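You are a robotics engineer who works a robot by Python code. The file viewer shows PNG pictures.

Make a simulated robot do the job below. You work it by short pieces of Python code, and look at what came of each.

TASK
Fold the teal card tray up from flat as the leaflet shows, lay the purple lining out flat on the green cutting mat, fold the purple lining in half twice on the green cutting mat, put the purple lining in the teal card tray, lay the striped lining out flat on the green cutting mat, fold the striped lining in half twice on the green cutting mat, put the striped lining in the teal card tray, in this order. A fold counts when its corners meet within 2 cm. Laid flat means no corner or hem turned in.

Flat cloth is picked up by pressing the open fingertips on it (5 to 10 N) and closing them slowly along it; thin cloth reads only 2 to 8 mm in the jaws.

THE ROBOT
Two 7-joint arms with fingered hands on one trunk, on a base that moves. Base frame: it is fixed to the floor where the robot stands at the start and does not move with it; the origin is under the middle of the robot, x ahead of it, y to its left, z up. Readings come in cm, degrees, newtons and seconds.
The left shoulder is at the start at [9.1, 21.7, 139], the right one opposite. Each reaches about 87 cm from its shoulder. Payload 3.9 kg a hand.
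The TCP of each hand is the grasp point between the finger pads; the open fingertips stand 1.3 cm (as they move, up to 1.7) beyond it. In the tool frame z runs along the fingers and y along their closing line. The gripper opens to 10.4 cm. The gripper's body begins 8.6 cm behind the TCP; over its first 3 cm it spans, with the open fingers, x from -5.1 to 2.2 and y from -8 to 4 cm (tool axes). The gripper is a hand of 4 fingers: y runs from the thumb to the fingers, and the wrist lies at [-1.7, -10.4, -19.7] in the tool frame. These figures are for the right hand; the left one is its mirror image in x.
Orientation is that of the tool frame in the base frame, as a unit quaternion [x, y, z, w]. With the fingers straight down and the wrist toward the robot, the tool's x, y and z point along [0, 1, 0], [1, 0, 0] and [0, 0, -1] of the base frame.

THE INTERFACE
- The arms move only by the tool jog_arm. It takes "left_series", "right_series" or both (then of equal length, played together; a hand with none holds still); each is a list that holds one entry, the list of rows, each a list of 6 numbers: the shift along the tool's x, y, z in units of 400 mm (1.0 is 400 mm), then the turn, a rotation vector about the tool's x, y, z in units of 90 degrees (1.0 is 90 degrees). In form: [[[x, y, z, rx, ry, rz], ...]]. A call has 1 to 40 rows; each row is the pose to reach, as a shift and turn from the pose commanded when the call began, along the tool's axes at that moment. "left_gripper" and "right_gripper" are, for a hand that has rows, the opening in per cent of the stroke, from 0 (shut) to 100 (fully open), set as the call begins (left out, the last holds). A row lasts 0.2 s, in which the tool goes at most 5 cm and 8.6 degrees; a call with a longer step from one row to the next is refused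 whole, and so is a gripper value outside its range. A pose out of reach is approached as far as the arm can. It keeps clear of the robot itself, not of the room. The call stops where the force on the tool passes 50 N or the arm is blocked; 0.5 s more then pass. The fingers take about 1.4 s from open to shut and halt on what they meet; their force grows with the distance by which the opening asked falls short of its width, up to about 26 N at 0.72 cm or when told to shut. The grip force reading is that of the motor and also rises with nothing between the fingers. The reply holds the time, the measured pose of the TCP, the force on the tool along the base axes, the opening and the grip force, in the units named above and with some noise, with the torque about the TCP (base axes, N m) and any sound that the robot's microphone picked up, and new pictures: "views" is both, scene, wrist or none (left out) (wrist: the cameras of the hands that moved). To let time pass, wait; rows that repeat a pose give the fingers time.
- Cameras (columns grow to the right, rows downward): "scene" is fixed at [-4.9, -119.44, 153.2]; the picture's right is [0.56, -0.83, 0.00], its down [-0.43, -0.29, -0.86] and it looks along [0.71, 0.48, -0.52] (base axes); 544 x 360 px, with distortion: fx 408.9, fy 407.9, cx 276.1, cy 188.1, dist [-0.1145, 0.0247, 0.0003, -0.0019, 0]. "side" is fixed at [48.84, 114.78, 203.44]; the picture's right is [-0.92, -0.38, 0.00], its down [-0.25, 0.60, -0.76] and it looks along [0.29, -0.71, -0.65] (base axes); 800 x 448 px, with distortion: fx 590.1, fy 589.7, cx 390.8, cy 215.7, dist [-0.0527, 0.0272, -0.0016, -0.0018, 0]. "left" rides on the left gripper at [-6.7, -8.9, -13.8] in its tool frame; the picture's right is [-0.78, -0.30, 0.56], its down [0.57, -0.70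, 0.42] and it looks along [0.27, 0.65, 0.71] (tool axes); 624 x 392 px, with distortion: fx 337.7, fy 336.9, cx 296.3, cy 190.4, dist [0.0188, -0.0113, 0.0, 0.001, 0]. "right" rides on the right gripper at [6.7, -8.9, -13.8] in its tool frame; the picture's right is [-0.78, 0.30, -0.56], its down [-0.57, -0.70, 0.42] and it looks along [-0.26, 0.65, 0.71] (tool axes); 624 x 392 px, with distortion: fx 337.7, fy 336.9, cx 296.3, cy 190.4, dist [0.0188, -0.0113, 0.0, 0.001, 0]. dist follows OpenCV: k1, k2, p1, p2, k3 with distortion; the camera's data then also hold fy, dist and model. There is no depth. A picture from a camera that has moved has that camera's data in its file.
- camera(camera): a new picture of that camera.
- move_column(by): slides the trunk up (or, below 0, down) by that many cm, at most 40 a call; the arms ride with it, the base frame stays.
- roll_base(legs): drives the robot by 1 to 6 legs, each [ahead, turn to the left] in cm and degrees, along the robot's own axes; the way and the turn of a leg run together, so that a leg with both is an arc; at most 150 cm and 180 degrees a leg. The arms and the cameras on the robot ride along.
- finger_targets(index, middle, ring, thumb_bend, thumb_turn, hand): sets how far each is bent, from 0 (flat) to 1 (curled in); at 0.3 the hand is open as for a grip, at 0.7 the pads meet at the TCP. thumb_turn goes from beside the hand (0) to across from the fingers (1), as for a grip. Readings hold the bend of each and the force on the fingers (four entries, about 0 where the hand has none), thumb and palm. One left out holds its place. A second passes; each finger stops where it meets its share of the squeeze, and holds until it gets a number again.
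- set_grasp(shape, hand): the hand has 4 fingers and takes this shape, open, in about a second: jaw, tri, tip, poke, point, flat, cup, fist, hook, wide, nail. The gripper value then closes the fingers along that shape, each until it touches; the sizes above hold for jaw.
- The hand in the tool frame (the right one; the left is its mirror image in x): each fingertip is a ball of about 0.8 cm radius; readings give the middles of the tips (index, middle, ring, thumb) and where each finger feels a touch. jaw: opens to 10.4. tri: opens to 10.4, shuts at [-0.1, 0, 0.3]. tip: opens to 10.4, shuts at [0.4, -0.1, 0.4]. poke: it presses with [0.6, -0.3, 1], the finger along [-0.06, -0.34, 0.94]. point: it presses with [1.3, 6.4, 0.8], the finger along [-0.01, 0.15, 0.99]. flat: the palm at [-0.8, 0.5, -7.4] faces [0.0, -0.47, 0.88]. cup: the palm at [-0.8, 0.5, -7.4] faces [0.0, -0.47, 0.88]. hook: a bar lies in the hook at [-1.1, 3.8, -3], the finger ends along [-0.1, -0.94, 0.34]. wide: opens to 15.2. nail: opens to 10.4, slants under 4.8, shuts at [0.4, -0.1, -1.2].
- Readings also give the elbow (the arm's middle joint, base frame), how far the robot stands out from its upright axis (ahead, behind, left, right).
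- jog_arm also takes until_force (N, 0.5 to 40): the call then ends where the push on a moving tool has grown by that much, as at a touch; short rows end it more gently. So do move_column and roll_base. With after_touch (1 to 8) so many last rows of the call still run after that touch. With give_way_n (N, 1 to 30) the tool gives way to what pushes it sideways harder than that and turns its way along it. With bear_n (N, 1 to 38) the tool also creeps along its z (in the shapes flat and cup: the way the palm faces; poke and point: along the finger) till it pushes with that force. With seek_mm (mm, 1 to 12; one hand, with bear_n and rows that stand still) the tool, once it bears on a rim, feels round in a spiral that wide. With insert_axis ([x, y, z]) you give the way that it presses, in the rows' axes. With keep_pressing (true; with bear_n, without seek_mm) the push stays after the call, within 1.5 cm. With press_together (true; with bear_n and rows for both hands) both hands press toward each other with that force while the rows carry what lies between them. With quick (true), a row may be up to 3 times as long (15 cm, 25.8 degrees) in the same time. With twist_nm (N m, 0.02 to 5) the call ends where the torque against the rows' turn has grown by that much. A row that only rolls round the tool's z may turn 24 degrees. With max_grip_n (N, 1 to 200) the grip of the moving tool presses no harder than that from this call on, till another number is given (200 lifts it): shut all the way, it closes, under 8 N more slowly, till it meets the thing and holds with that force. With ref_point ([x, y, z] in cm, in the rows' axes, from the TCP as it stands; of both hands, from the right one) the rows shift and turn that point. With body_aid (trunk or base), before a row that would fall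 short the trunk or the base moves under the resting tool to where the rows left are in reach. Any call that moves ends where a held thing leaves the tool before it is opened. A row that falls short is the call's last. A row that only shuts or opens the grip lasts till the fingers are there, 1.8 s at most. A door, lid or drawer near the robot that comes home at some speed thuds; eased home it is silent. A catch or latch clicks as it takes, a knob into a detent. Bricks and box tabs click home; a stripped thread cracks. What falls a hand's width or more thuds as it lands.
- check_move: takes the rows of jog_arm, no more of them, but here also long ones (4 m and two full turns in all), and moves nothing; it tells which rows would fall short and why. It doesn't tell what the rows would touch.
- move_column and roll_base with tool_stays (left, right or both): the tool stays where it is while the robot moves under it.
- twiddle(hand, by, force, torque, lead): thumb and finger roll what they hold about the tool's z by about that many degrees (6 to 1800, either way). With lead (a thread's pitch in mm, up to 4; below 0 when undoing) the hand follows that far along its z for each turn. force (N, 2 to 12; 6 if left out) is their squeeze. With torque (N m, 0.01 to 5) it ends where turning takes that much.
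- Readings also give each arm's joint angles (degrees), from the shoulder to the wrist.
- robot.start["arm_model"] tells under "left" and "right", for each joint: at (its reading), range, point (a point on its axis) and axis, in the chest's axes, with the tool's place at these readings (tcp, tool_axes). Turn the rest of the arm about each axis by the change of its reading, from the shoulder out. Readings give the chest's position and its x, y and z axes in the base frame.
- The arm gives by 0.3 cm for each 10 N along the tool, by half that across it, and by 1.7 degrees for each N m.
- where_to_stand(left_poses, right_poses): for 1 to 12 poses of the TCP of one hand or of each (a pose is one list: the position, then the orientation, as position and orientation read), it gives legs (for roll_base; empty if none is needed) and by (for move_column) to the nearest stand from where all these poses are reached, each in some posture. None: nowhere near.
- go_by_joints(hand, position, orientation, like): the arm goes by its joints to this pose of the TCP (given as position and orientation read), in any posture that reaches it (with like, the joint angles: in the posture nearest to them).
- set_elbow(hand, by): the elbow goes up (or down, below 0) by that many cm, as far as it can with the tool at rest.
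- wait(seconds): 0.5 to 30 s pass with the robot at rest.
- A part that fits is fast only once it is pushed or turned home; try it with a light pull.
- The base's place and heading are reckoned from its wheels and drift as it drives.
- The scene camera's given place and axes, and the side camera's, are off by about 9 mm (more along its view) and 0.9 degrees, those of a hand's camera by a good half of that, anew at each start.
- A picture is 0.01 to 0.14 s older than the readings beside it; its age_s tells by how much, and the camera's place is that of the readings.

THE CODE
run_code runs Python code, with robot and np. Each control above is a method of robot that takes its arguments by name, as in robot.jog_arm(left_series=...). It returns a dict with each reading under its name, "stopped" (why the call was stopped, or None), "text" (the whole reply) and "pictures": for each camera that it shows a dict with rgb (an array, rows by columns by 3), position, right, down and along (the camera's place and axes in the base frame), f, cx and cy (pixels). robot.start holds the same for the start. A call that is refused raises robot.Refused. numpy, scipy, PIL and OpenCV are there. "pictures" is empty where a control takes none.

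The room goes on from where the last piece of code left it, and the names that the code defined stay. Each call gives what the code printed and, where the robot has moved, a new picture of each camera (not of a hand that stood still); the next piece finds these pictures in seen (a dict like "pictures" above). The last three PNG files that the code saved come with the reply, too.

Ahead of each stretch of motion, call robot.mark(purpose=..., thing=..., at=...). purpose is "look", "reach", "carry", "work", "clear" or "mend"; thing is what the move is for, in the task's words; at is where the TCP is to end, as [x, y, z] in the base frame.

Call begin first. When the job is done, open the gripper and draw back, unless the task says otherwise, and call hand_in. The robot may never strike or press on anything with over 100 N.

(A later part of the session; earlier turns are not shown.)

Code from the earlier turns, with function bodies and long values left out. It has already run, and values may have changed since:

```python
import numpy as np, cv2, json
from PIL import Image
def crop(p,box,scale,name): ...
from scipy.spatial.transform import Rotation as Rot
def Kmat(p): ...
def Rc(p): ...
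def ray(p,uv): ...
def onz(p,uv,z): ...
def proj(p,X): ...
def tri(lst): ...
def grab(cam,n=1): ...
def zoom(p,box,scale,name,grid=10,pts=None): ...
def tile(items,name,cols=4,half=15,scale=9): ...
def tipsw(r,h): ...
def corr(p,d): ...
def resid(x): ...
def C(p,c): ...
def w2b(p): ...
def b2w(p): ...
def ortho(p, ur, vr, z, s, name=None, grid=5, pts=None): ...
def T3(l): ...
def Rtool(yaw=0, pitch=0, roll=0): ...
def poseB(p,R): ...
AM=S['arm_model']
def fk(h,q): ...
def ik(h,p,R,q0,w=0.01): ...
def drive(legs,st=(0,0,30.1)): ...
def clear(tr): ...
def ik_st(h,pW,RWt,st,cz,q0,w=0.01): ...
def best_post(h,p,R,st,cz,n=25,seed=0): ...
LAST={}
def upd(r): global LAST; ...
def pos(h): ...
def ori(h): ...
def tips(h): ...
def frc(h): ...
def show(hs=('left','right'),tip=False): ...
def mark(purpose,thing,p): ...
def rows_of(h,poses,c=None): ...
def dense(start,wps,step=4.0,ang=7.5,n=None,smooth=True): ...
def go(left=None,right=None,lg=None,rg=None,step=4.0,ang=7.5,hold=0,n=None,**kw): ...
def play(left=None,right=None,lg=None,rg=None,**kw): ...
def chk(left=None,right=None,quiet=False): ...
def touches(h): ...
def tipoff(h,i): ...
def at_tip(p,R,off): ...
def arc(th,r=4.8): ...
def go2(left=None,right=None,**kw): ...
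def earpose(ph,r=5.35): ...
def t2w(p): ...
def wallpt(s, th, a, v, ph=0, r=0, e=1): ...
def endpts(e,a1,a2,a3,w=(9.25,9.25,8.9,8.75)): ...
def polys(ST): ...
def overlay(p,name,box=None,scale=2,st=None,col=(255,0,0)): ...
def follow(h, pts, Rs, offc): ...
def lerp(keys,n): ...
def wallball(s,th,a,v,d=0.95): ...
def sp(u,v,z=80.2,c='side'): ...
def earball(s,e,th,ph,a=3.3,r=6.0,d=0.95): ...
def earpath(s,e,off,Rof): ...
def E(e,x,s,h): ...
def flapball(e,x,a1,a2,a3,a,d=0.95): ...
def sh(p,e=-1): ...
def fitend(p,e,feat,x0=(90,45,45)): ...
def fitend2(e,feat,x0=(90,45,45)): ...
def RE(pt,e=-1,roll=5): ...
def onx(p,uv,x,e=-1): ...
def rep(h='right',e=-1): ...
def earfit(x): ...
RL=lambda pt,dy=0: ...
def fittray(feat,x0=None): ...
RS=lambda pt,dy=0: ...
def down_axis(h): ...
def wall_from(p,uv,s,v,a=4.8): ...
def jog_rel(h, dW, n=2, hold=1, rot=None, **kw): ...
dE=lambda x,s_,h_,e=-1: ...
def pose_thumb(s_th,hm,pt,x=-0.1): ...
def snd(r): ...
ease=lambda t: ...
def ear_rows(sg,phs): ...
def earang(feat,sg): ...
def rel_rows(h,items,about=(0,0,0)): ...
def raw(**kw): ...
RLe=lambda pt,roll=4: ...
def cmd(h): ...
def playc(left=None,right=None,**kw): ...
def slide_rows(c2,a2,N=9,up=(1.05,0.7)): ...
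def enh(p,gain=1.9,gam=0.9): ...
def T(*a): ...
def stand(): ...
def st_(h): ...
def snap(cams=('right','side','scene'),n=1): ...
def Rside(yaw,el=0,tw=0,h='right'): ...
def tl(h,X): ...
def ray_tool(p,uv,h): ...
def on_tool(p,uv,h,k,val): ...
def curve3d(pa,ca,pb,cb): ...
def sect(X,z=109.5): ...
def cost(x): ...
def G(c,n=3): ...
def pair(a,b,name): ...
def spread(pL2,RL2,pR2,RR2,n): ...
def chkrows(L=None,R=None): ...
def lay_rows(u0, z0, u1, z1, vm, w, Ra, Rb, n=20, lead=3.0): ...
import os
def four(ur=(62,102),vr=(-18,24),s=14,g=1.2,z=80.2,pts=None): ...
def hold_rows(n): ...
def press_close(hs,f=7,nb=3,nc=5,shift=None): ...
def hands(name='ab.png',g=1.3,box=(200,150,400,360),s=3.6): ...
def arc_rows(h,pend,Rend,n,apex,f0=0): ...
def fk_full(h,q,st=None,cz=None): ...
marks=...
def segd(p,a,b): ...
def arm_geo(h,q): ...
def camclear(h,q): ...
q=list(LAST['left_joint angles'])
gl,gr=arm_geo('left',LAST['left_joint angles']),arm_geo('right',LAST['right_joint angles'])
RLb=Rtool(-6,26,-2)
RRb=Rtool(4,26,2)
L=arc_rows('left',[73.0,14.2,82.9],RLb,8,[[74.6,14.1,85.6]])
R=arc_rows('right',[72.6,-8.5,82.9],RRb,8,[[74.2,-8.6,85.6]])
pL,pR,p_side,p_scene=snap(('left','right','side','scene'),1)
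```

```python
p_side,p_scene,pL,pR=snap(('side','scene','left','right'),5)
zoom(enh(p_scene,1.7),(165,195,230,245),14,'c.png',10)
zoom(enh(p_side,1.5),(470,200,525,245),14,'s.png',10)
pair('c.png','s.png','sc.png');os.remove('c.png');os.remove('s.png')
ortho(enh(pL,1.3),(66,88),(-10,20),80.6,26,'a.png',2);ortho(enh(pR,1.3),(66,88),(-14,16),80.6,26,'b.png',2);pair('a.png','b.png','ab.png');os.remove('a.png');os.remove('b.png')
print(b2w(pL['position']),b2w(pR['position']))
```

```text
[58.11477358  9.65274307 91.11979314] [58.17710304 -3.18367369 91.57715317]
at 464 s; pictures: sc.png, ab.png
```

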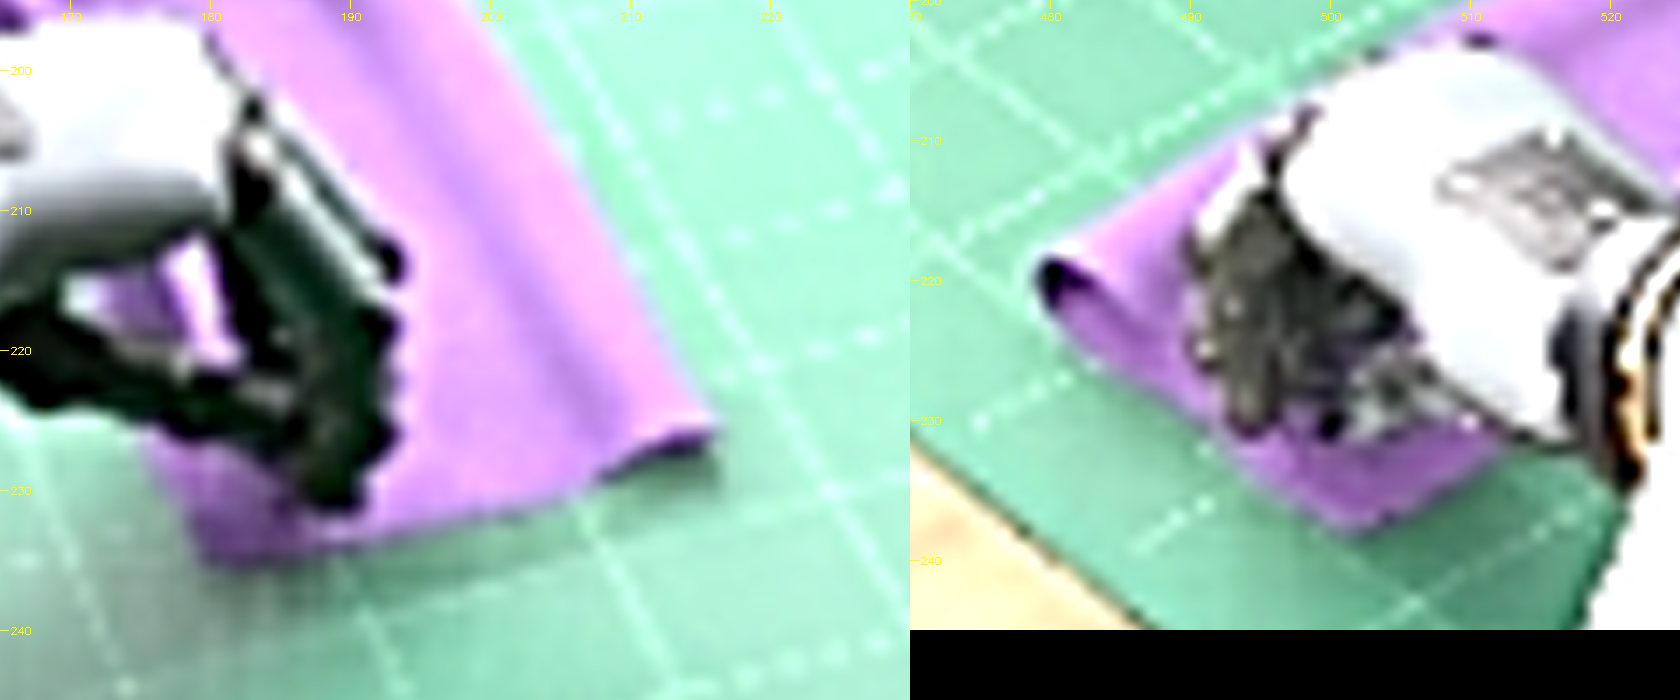

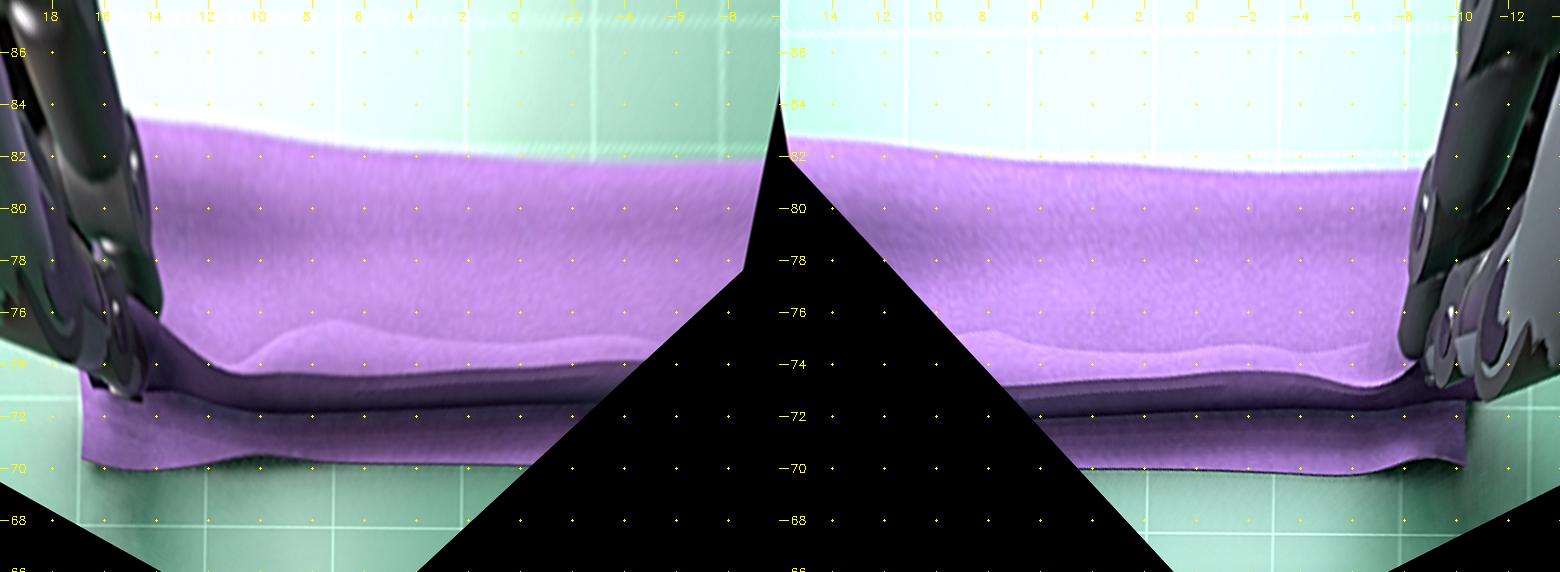

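```python
mark('mend','purple lining',[90.3,2.6,84.6])
RLc=Rtool(-3,6,-1);RRc=Rtool(2,6,0)
L=arc_rows('left',[90.4,13.5,84.6],RLc,16,[[76.3,14.0,87.0],[82.3,13.8,89.6],[87.6,13.6,87.8]])
R=arc_rows('right',[90.4,-9.1,84.6],RRc,16,[[76.0,-8.6,87.0],[82.1,-8.8,89.6],[87.5,-9.0,87.8]])
if chkrows(L,R):
    r=play(L,R,max_grip_n=12)
    st_('left');st_('right')
    pL,pR,p_side,p_scene=snap(('left','right','side','scene'),1)
    hands();four()
```

```text
> stops so far: 2, the hardest at 80 N
left 467.5 None p [90.51 13.12 84.56] F [-0.4 -1.1 -0.4] open 0.01 grip 12.2 ff [0.1, 0.0, 0.1, 0.1, 0.0, 0.0] bend [0.67, 0.7, 0.72, 0.7, 1.0]
right 467.5 None p [90.24 -9.22 84.69] F [ 0.8 -0.4  0.4] open 0.02 grip 12.7 ff [0.1, 0.0, 0.0, 0.0, 0.0, 0.0] bend [0.71, 0.71, 0.71, 0.7, 1.0]
at 470 s; pictures: scene, right, left, side, ab.png, four.png
```

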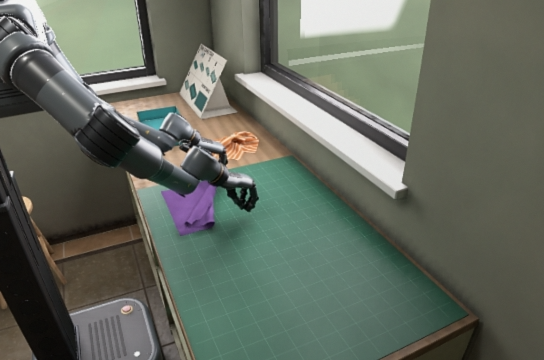

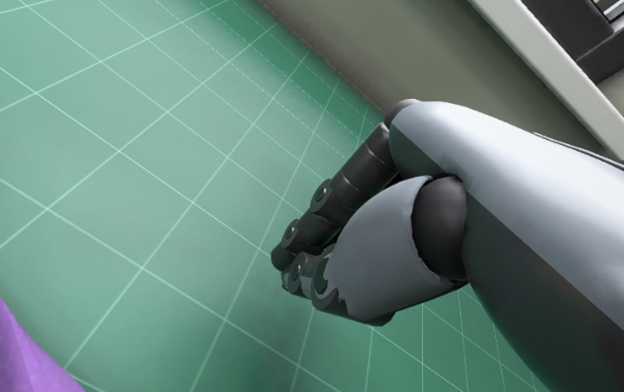

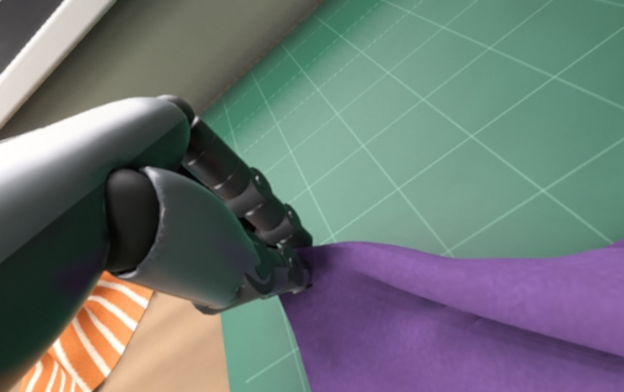

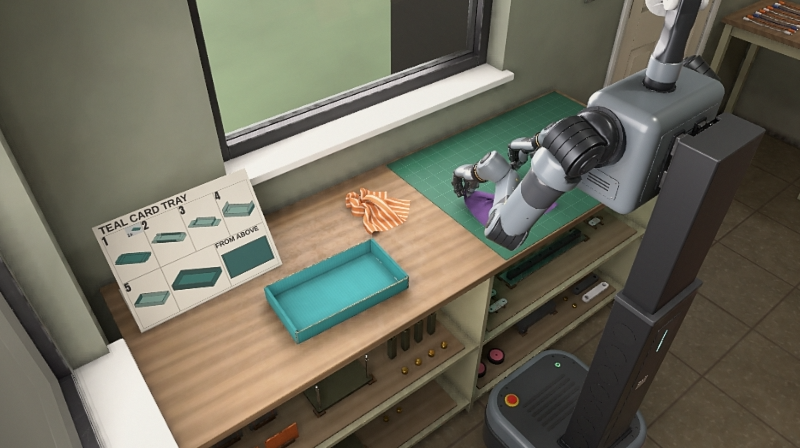

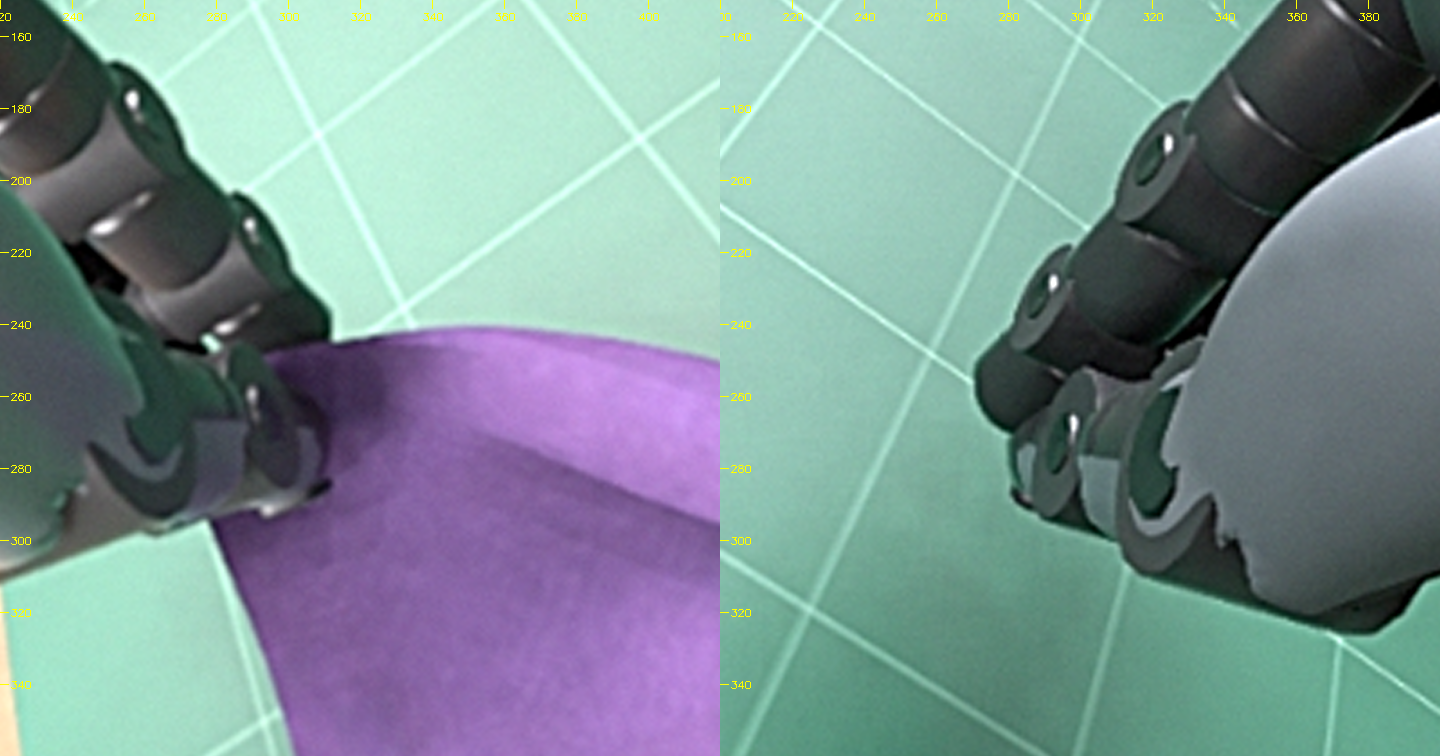

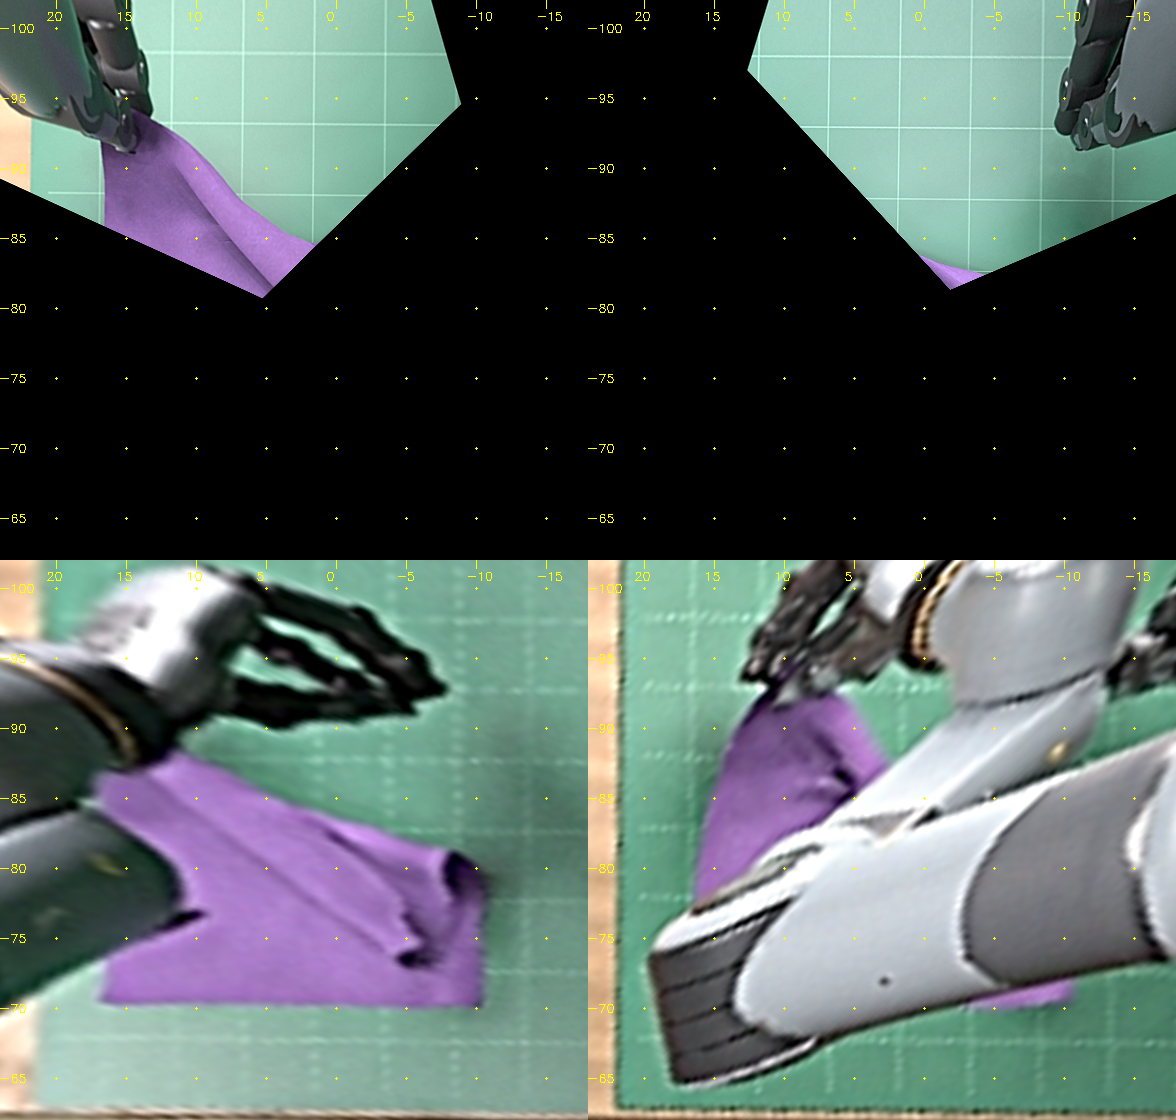

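```python
mark('mend','purple lining',[76,-7,83])
r=go2(right=[([85,-8.5,88],Rtool(2,10,0)),([73,-7.5,88],Rtool(2,14,0))],rg=45,step=2.5,max_grip_n=200)
pR,p_scene,p_side=snap(('right','scene','side'),3)
Image.fromarray(enh(pR,1.3)['rgb']).resize((1248,784),Image.BICUBIC).save('r.png')
zoom(enh(p_scene,1.7),(165,190,235,245),14,'c.png',10)
```

```text
> stops so far: 2, the hardest at 80 N
at 477 s; pictures: scene, right, side, r.png, c.png
```

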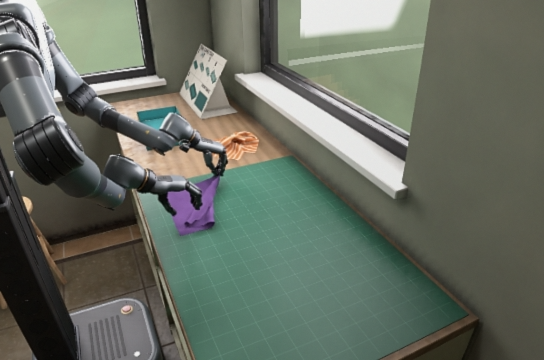

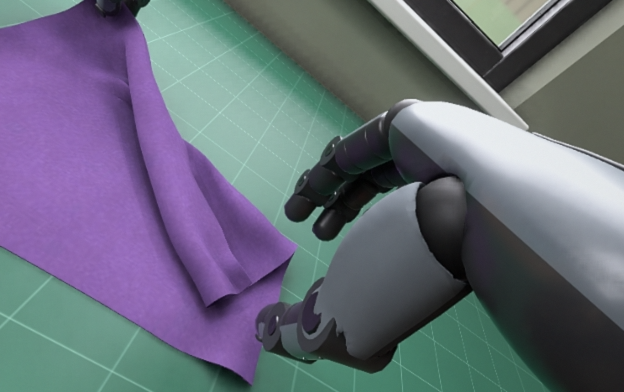

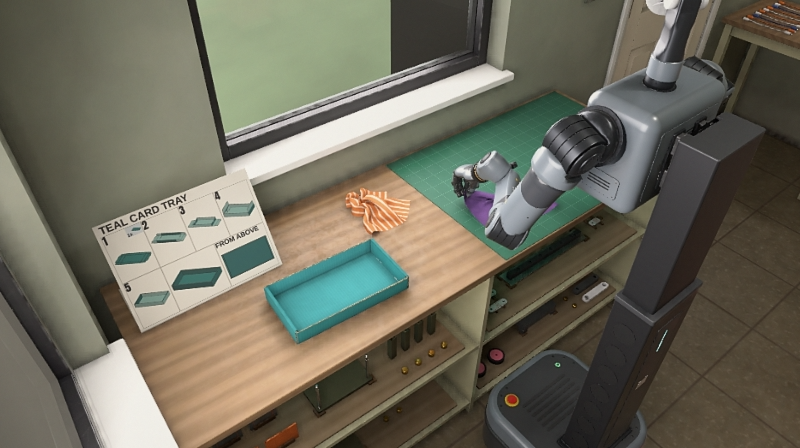

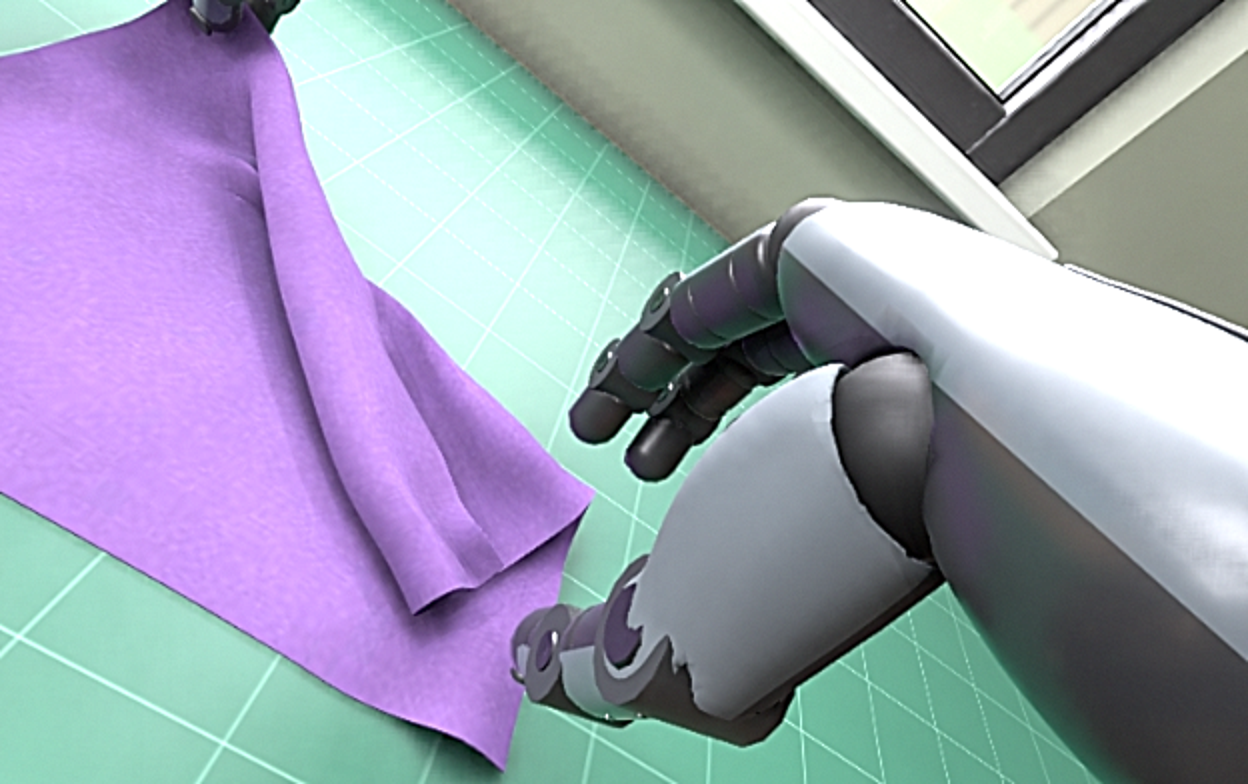

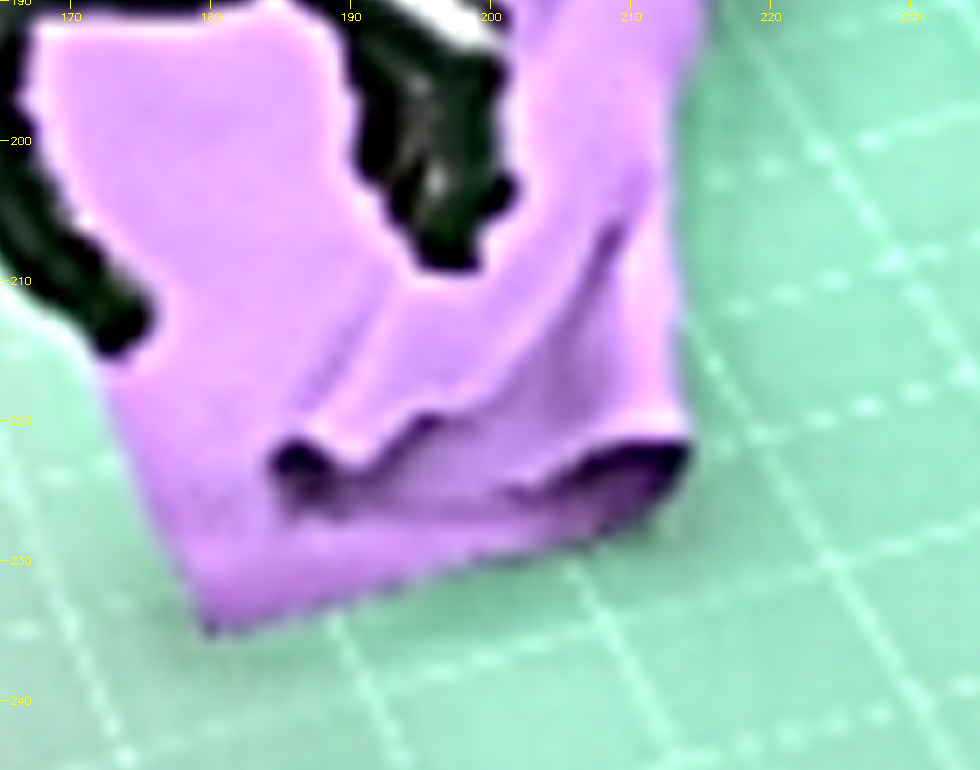

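```python
for nm,a_,b_ in [('corner',(251,283.5),(196,219.5)),('valley',(237,294),(190.5,223.5)),('bend',(208,307),(185,222)),('fold',(297,248),(214,222)),('NR',(251.5,385),(180,235)),('hem2',(234,250),(201.5,217.5)),('hem3',(212,205),(206,211))]:
    X,res=T((pR,a_),(p_scene,b_));print(nm,X,res.ravel())
ortho(enh(pR,1.3),(66,92),(-14,12),81.3,34,'a.png',2)
zoom(enh(pR,1.5),(170,200,310,330),7,'b.png',10);pair('a.png','b.png','ab.png');os.remove('a.png');os.remove('b.png')
print(b2w(pR['position']))
```

```text
corner [75.6 -7.6 81.9] [ 2.5 -7.2 -1.1  1.3]
valley [74.3 -7.2 81.1] [-0.2  0.4  0.1 -0.1]
bend [72.8 -5.8 81. ] [ 1.4 -3.6 -0.5  0.5]
fold [ 80.6 -10.4  81.7] [-0.1  0.3  0.  -0.1]
NR [ 70.1 -10.3  80.4] [ 0.1 -0.3 -0.   0. ]
hem2 [77.9 -5.8 80.9] [ 1.4 -4.2 -0.6  0.9]
hem3 [80.4 -2.7 80.8] [ 0.7 -2.  -0.3  0.5]
[60.94748421 -1.06183338 99.3943229 ]
at 477 s; pictures: ab.png
```

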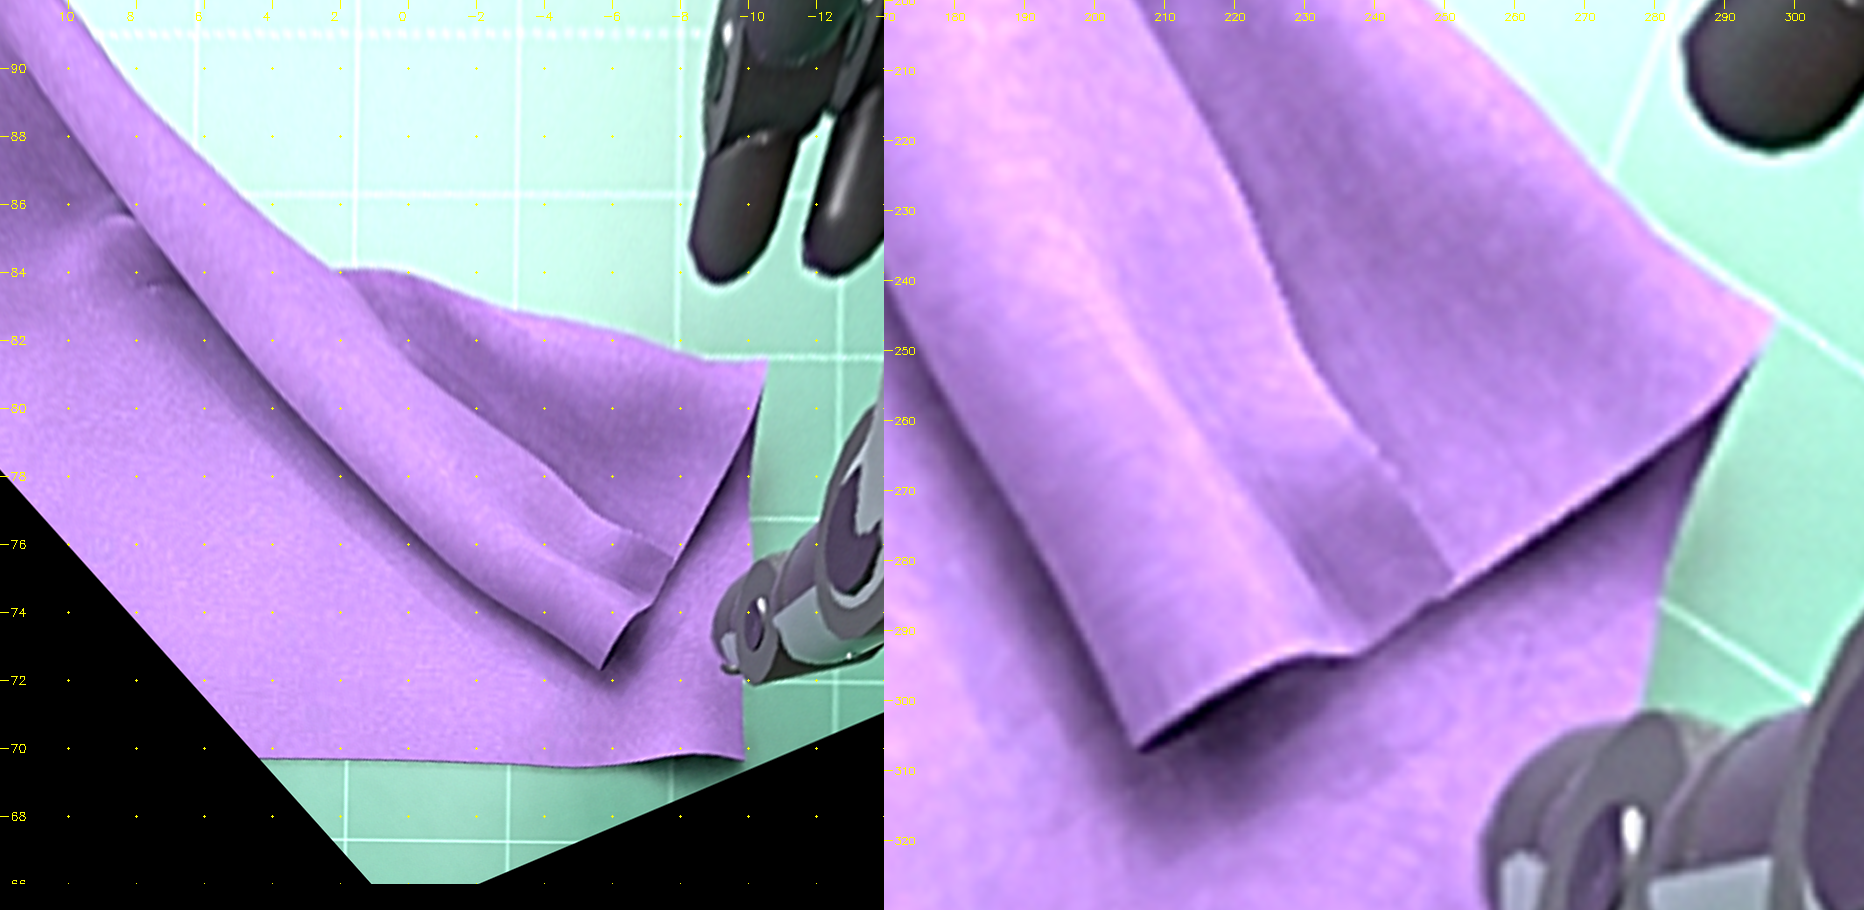

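```python
RRg=Rtool(-35,1,0)
Pg=np.array([75.45,-6.6,82.2])
mark('mend','purple lining',Pg)
r=go2(right=[(Pg+[0,0,2.8],RRg),(Pg+[0,0,0.2],RRg)],rg=27,step=1.2,ang=6)
r=raw(right_series=hold_rows(2),bear_n=2.5);st_('right')
pR=G('right',1);p_scene=G('scene',2)
zoom(enh(pR,1.4),(200,170,380,350),4,'a.png',20);zoom(enh(p_scene,1.7),(165,190,235,245),12,'c.png',10);pair('a.png','c.png','sc.png');os.remove('a.png');os.remove('c.png')
```

```text
> stops so far: 2, the hardest at 80 N
  > stops so far: 2, the hardest at 80 N
right 480.4 None p [75.69 -6.58 82.14] F [-0.4  0.1 -1. ] open 3.04 grip 7.2 ff [0.1, 0.0, 0.0, 0.0, 0.0, 0.1] bend [0.6, 0.59, 0.59, 0.58, 1.0]
at 481 s; pictures: scene, right, side, sc.png
```

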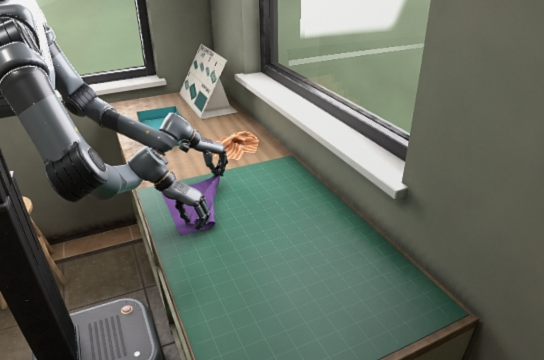

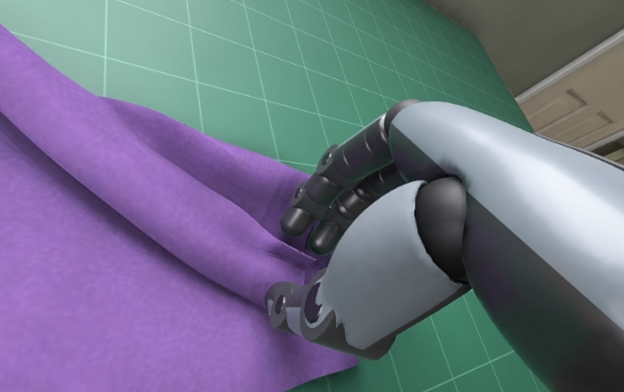

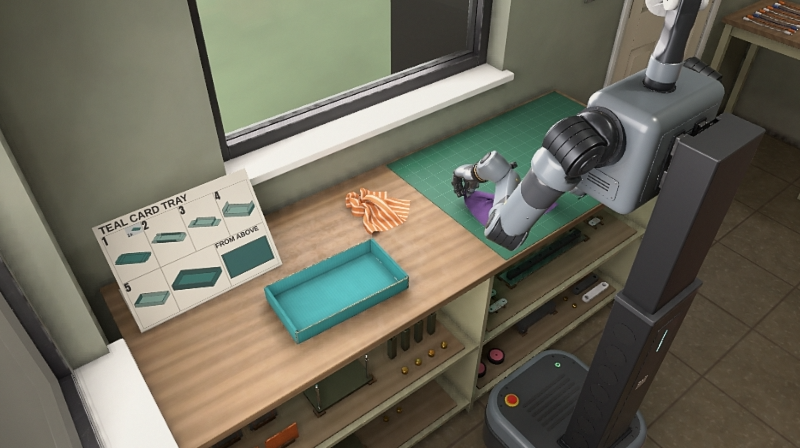

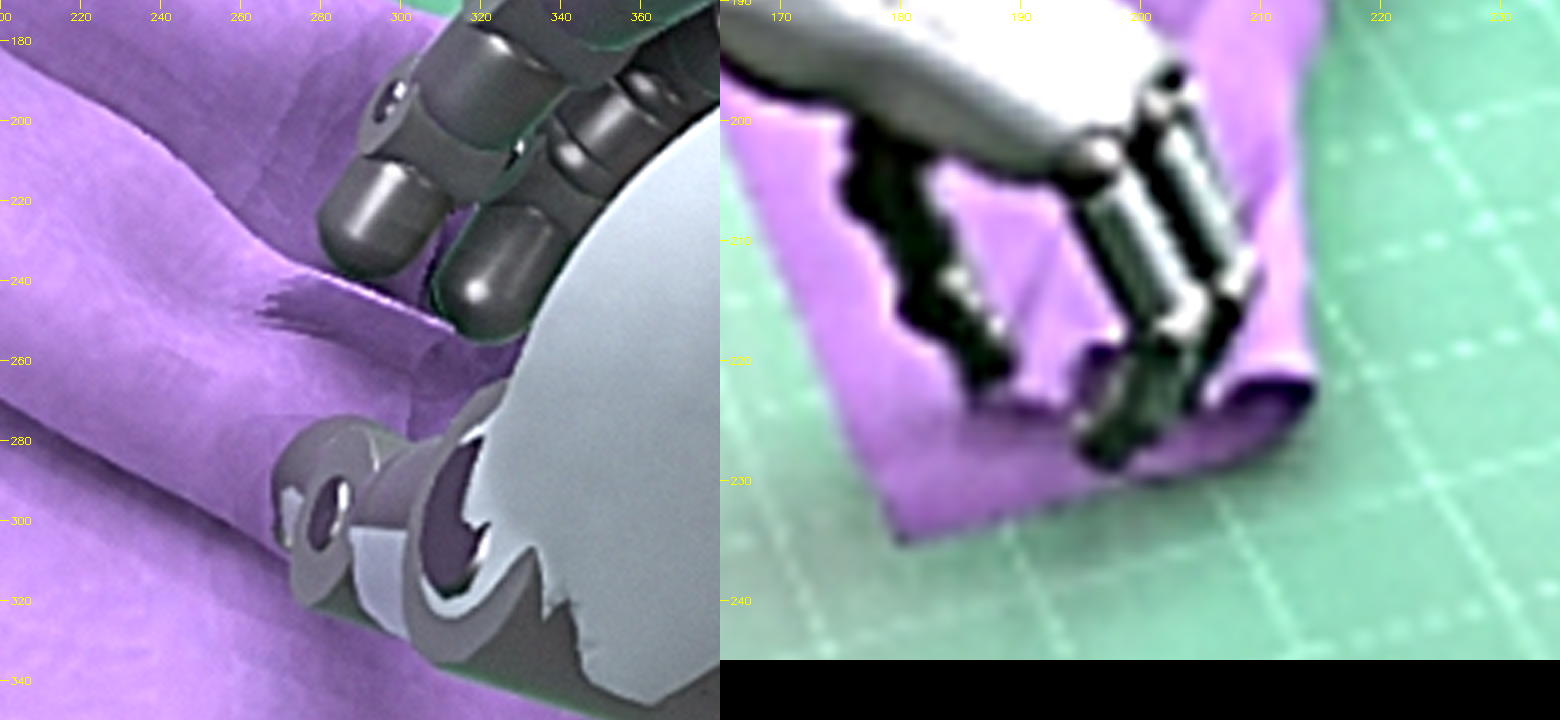

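```python
st_('left');st_('right')
```

```text
left 480.4 None p [90.34 13.13 84.78] F [-0.1  0.3  0.6] open 0.01 grip 11.8 ff [0.1, 0.0, 0.0, 0.1, 0.0, 0.1] bend [0.67, 0.7, 0.72, 0.7, 1.0]
right 480.4 None p [75.69 -6.58 82.14] F [-0.4  0.1 -1. ] open 3.04 grip 7.2 ff [0.1, 0.0, 0.0, 0.0, 0.0, 0.1] bend [0.6, 0.59, 0.59, 0.58, 1.0]
at 481 s; pictures: none, as the robot has not moved
```

```python
pL,pR,p_side,p_scene=snap(('left','right','side','scene'),3)
four()
Image.fromarray(np.hstack([enh(pL,1.3)['rgb'],enh(pR,1.3)['rgb']])).save('hh.png')
c=proj(p_scene,w2b([80,0,81]));print(c)
c=np.ravel(c)
zoom(enh(p_scene,1.2),(c[0]-70,c[1]-50,c[0]+70,c[1]+40),6,'a1.png',20)
c=np.ravel(proj(p_side,w2b([80,0,81])))
zoom(enh(p_side,1.2),(c[0]-90,c[1]-70,c[0]+90,c[1]+50),4.5,'a2.png',20)
pair('a1.png','a2.png','ab.png');os.remove('a1.png');os.remove('a2.png')
```

```text
[[201.81913301 206.78068633]]
at 481 s; pictures: four.png, hh.png, ab.png
```

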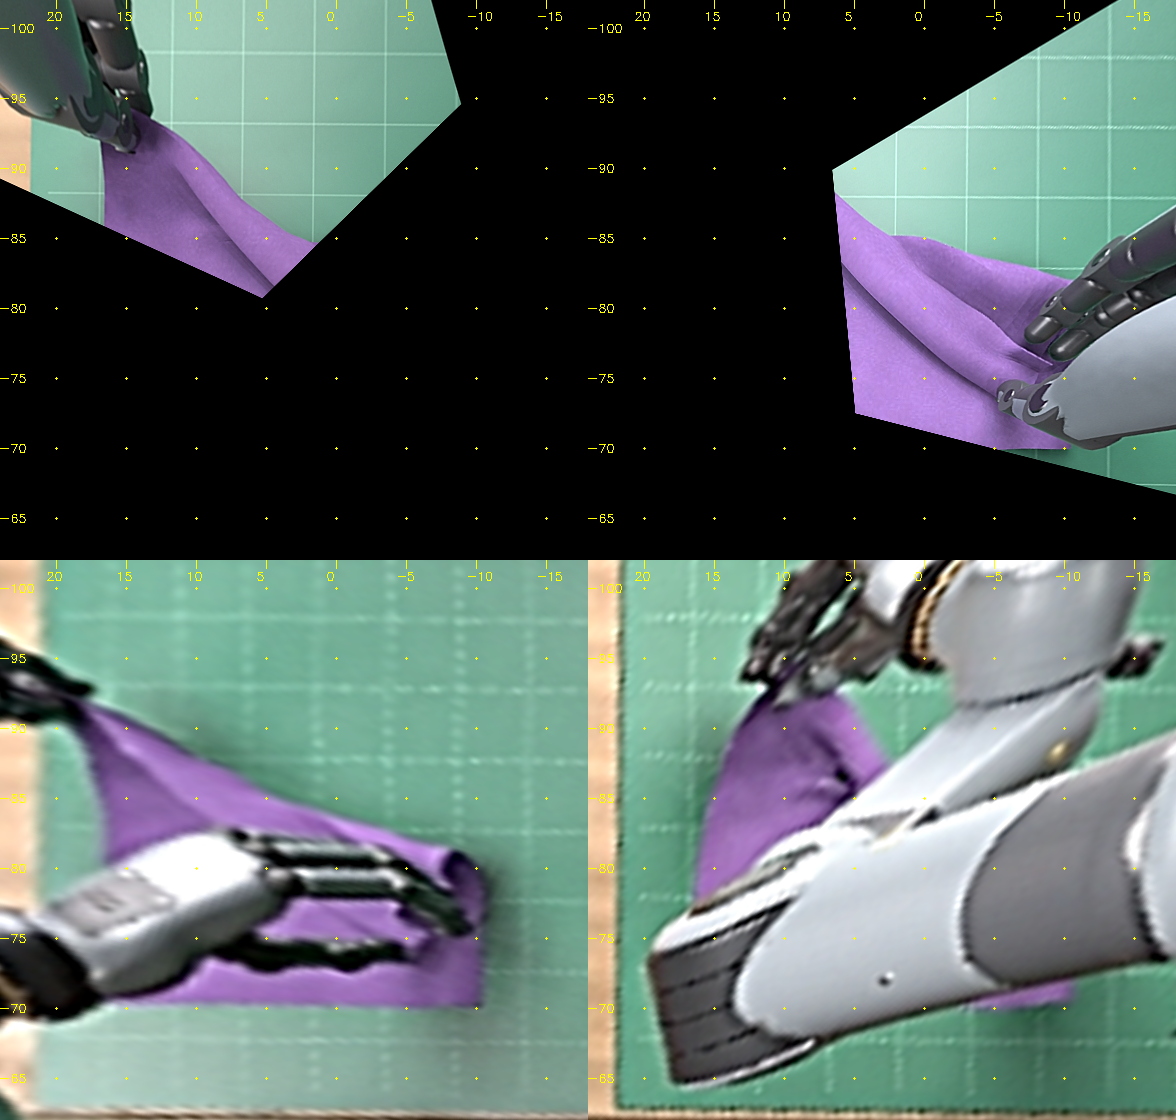

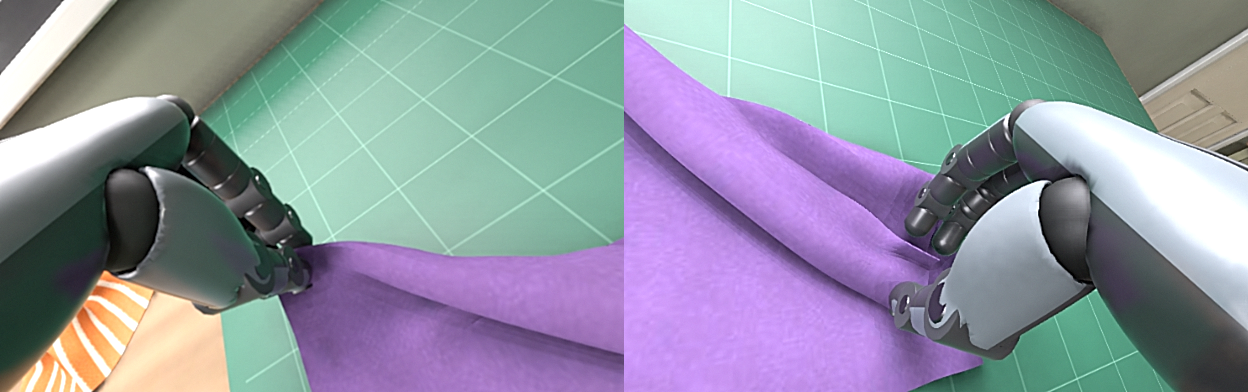

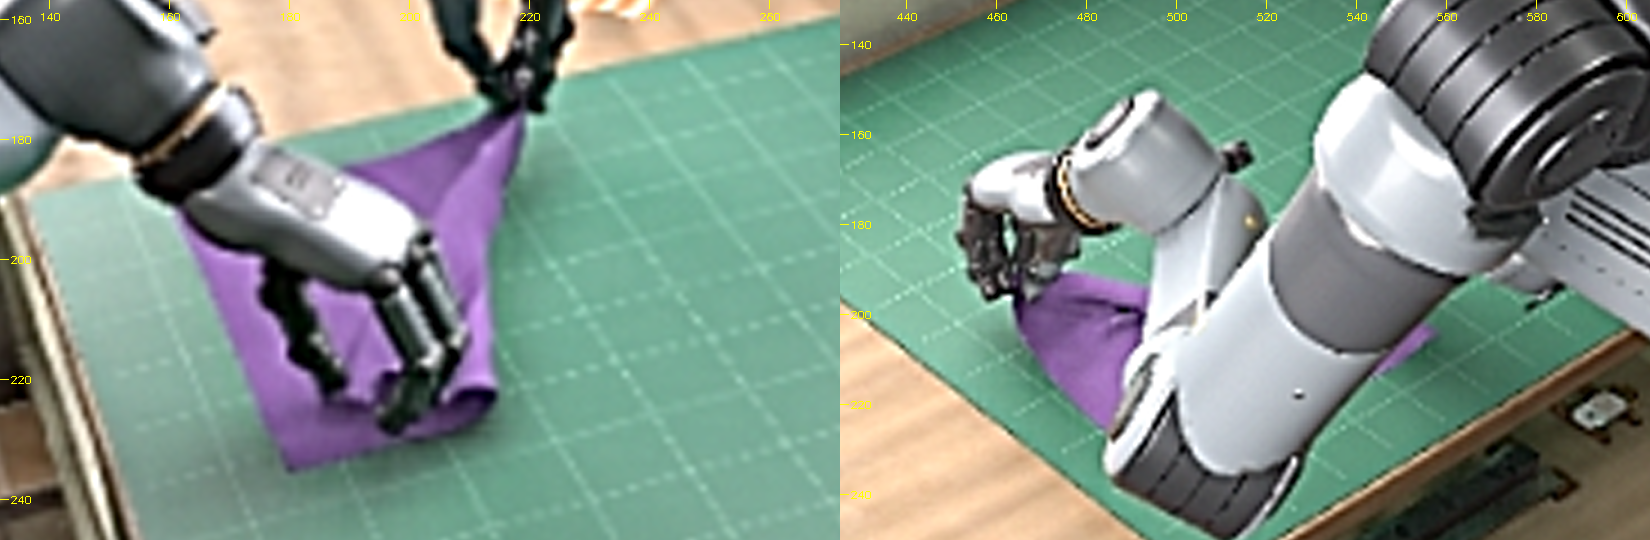

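```python
mark('mend','purple lining',[75,-6,85])
rows=[[0,-1.3*min(1,(k+1)/4)/40,0,0,0,0] for k in range(7)]
raw(right_series=[rows],right_gripper=0.)
st_('right')
jog_rel('right',[0.8,-0.3,3.0],n=3,hold=0)
st_('right')
pL,pR,p_side,p_scene=snap(('left','right','side','scene'),3)
c=np.ravel(proj(p_scene,w2b([80,0,81])))
zoom(enh(p_scene,1.2),(c[0]-60,c[1]-50,c[0]+60,c[1]+40),7,'a1.png',20)
zoom(enh(pR,1.3),(150,120,450,392),2.3,'a2.png',20)
pair('a1.png','a2.png','ab.png');os.remove('a1.png');os.remove('a2.png')
```

```text
> stops so far: 2, the hardest at 80 N
right 482.8 None p [74.66 -5.79 82.17] F [-0.4 -0.5  2.4] open 0.01 grip 25.8 ff [0.1, 0.0, 0.0, 0.1, 0.0, 0.0] bend [0.7, 0.7, 0.72, 0.7, 1.0]
  > stops so far: 2, the hardest at 80 N
right 484.2 None p [75.29 -6.13 85.05] F [-0.9  0.3  0.4] open 0.01 grip 26.2 ff [0.0, 0.1, 0.0, 0.0, 0.1, 0.0] bend [0.7, 0.69, 0.72, 0.7, 1.0]
at 485 s; pictures: scene, right, side, ab.png
```

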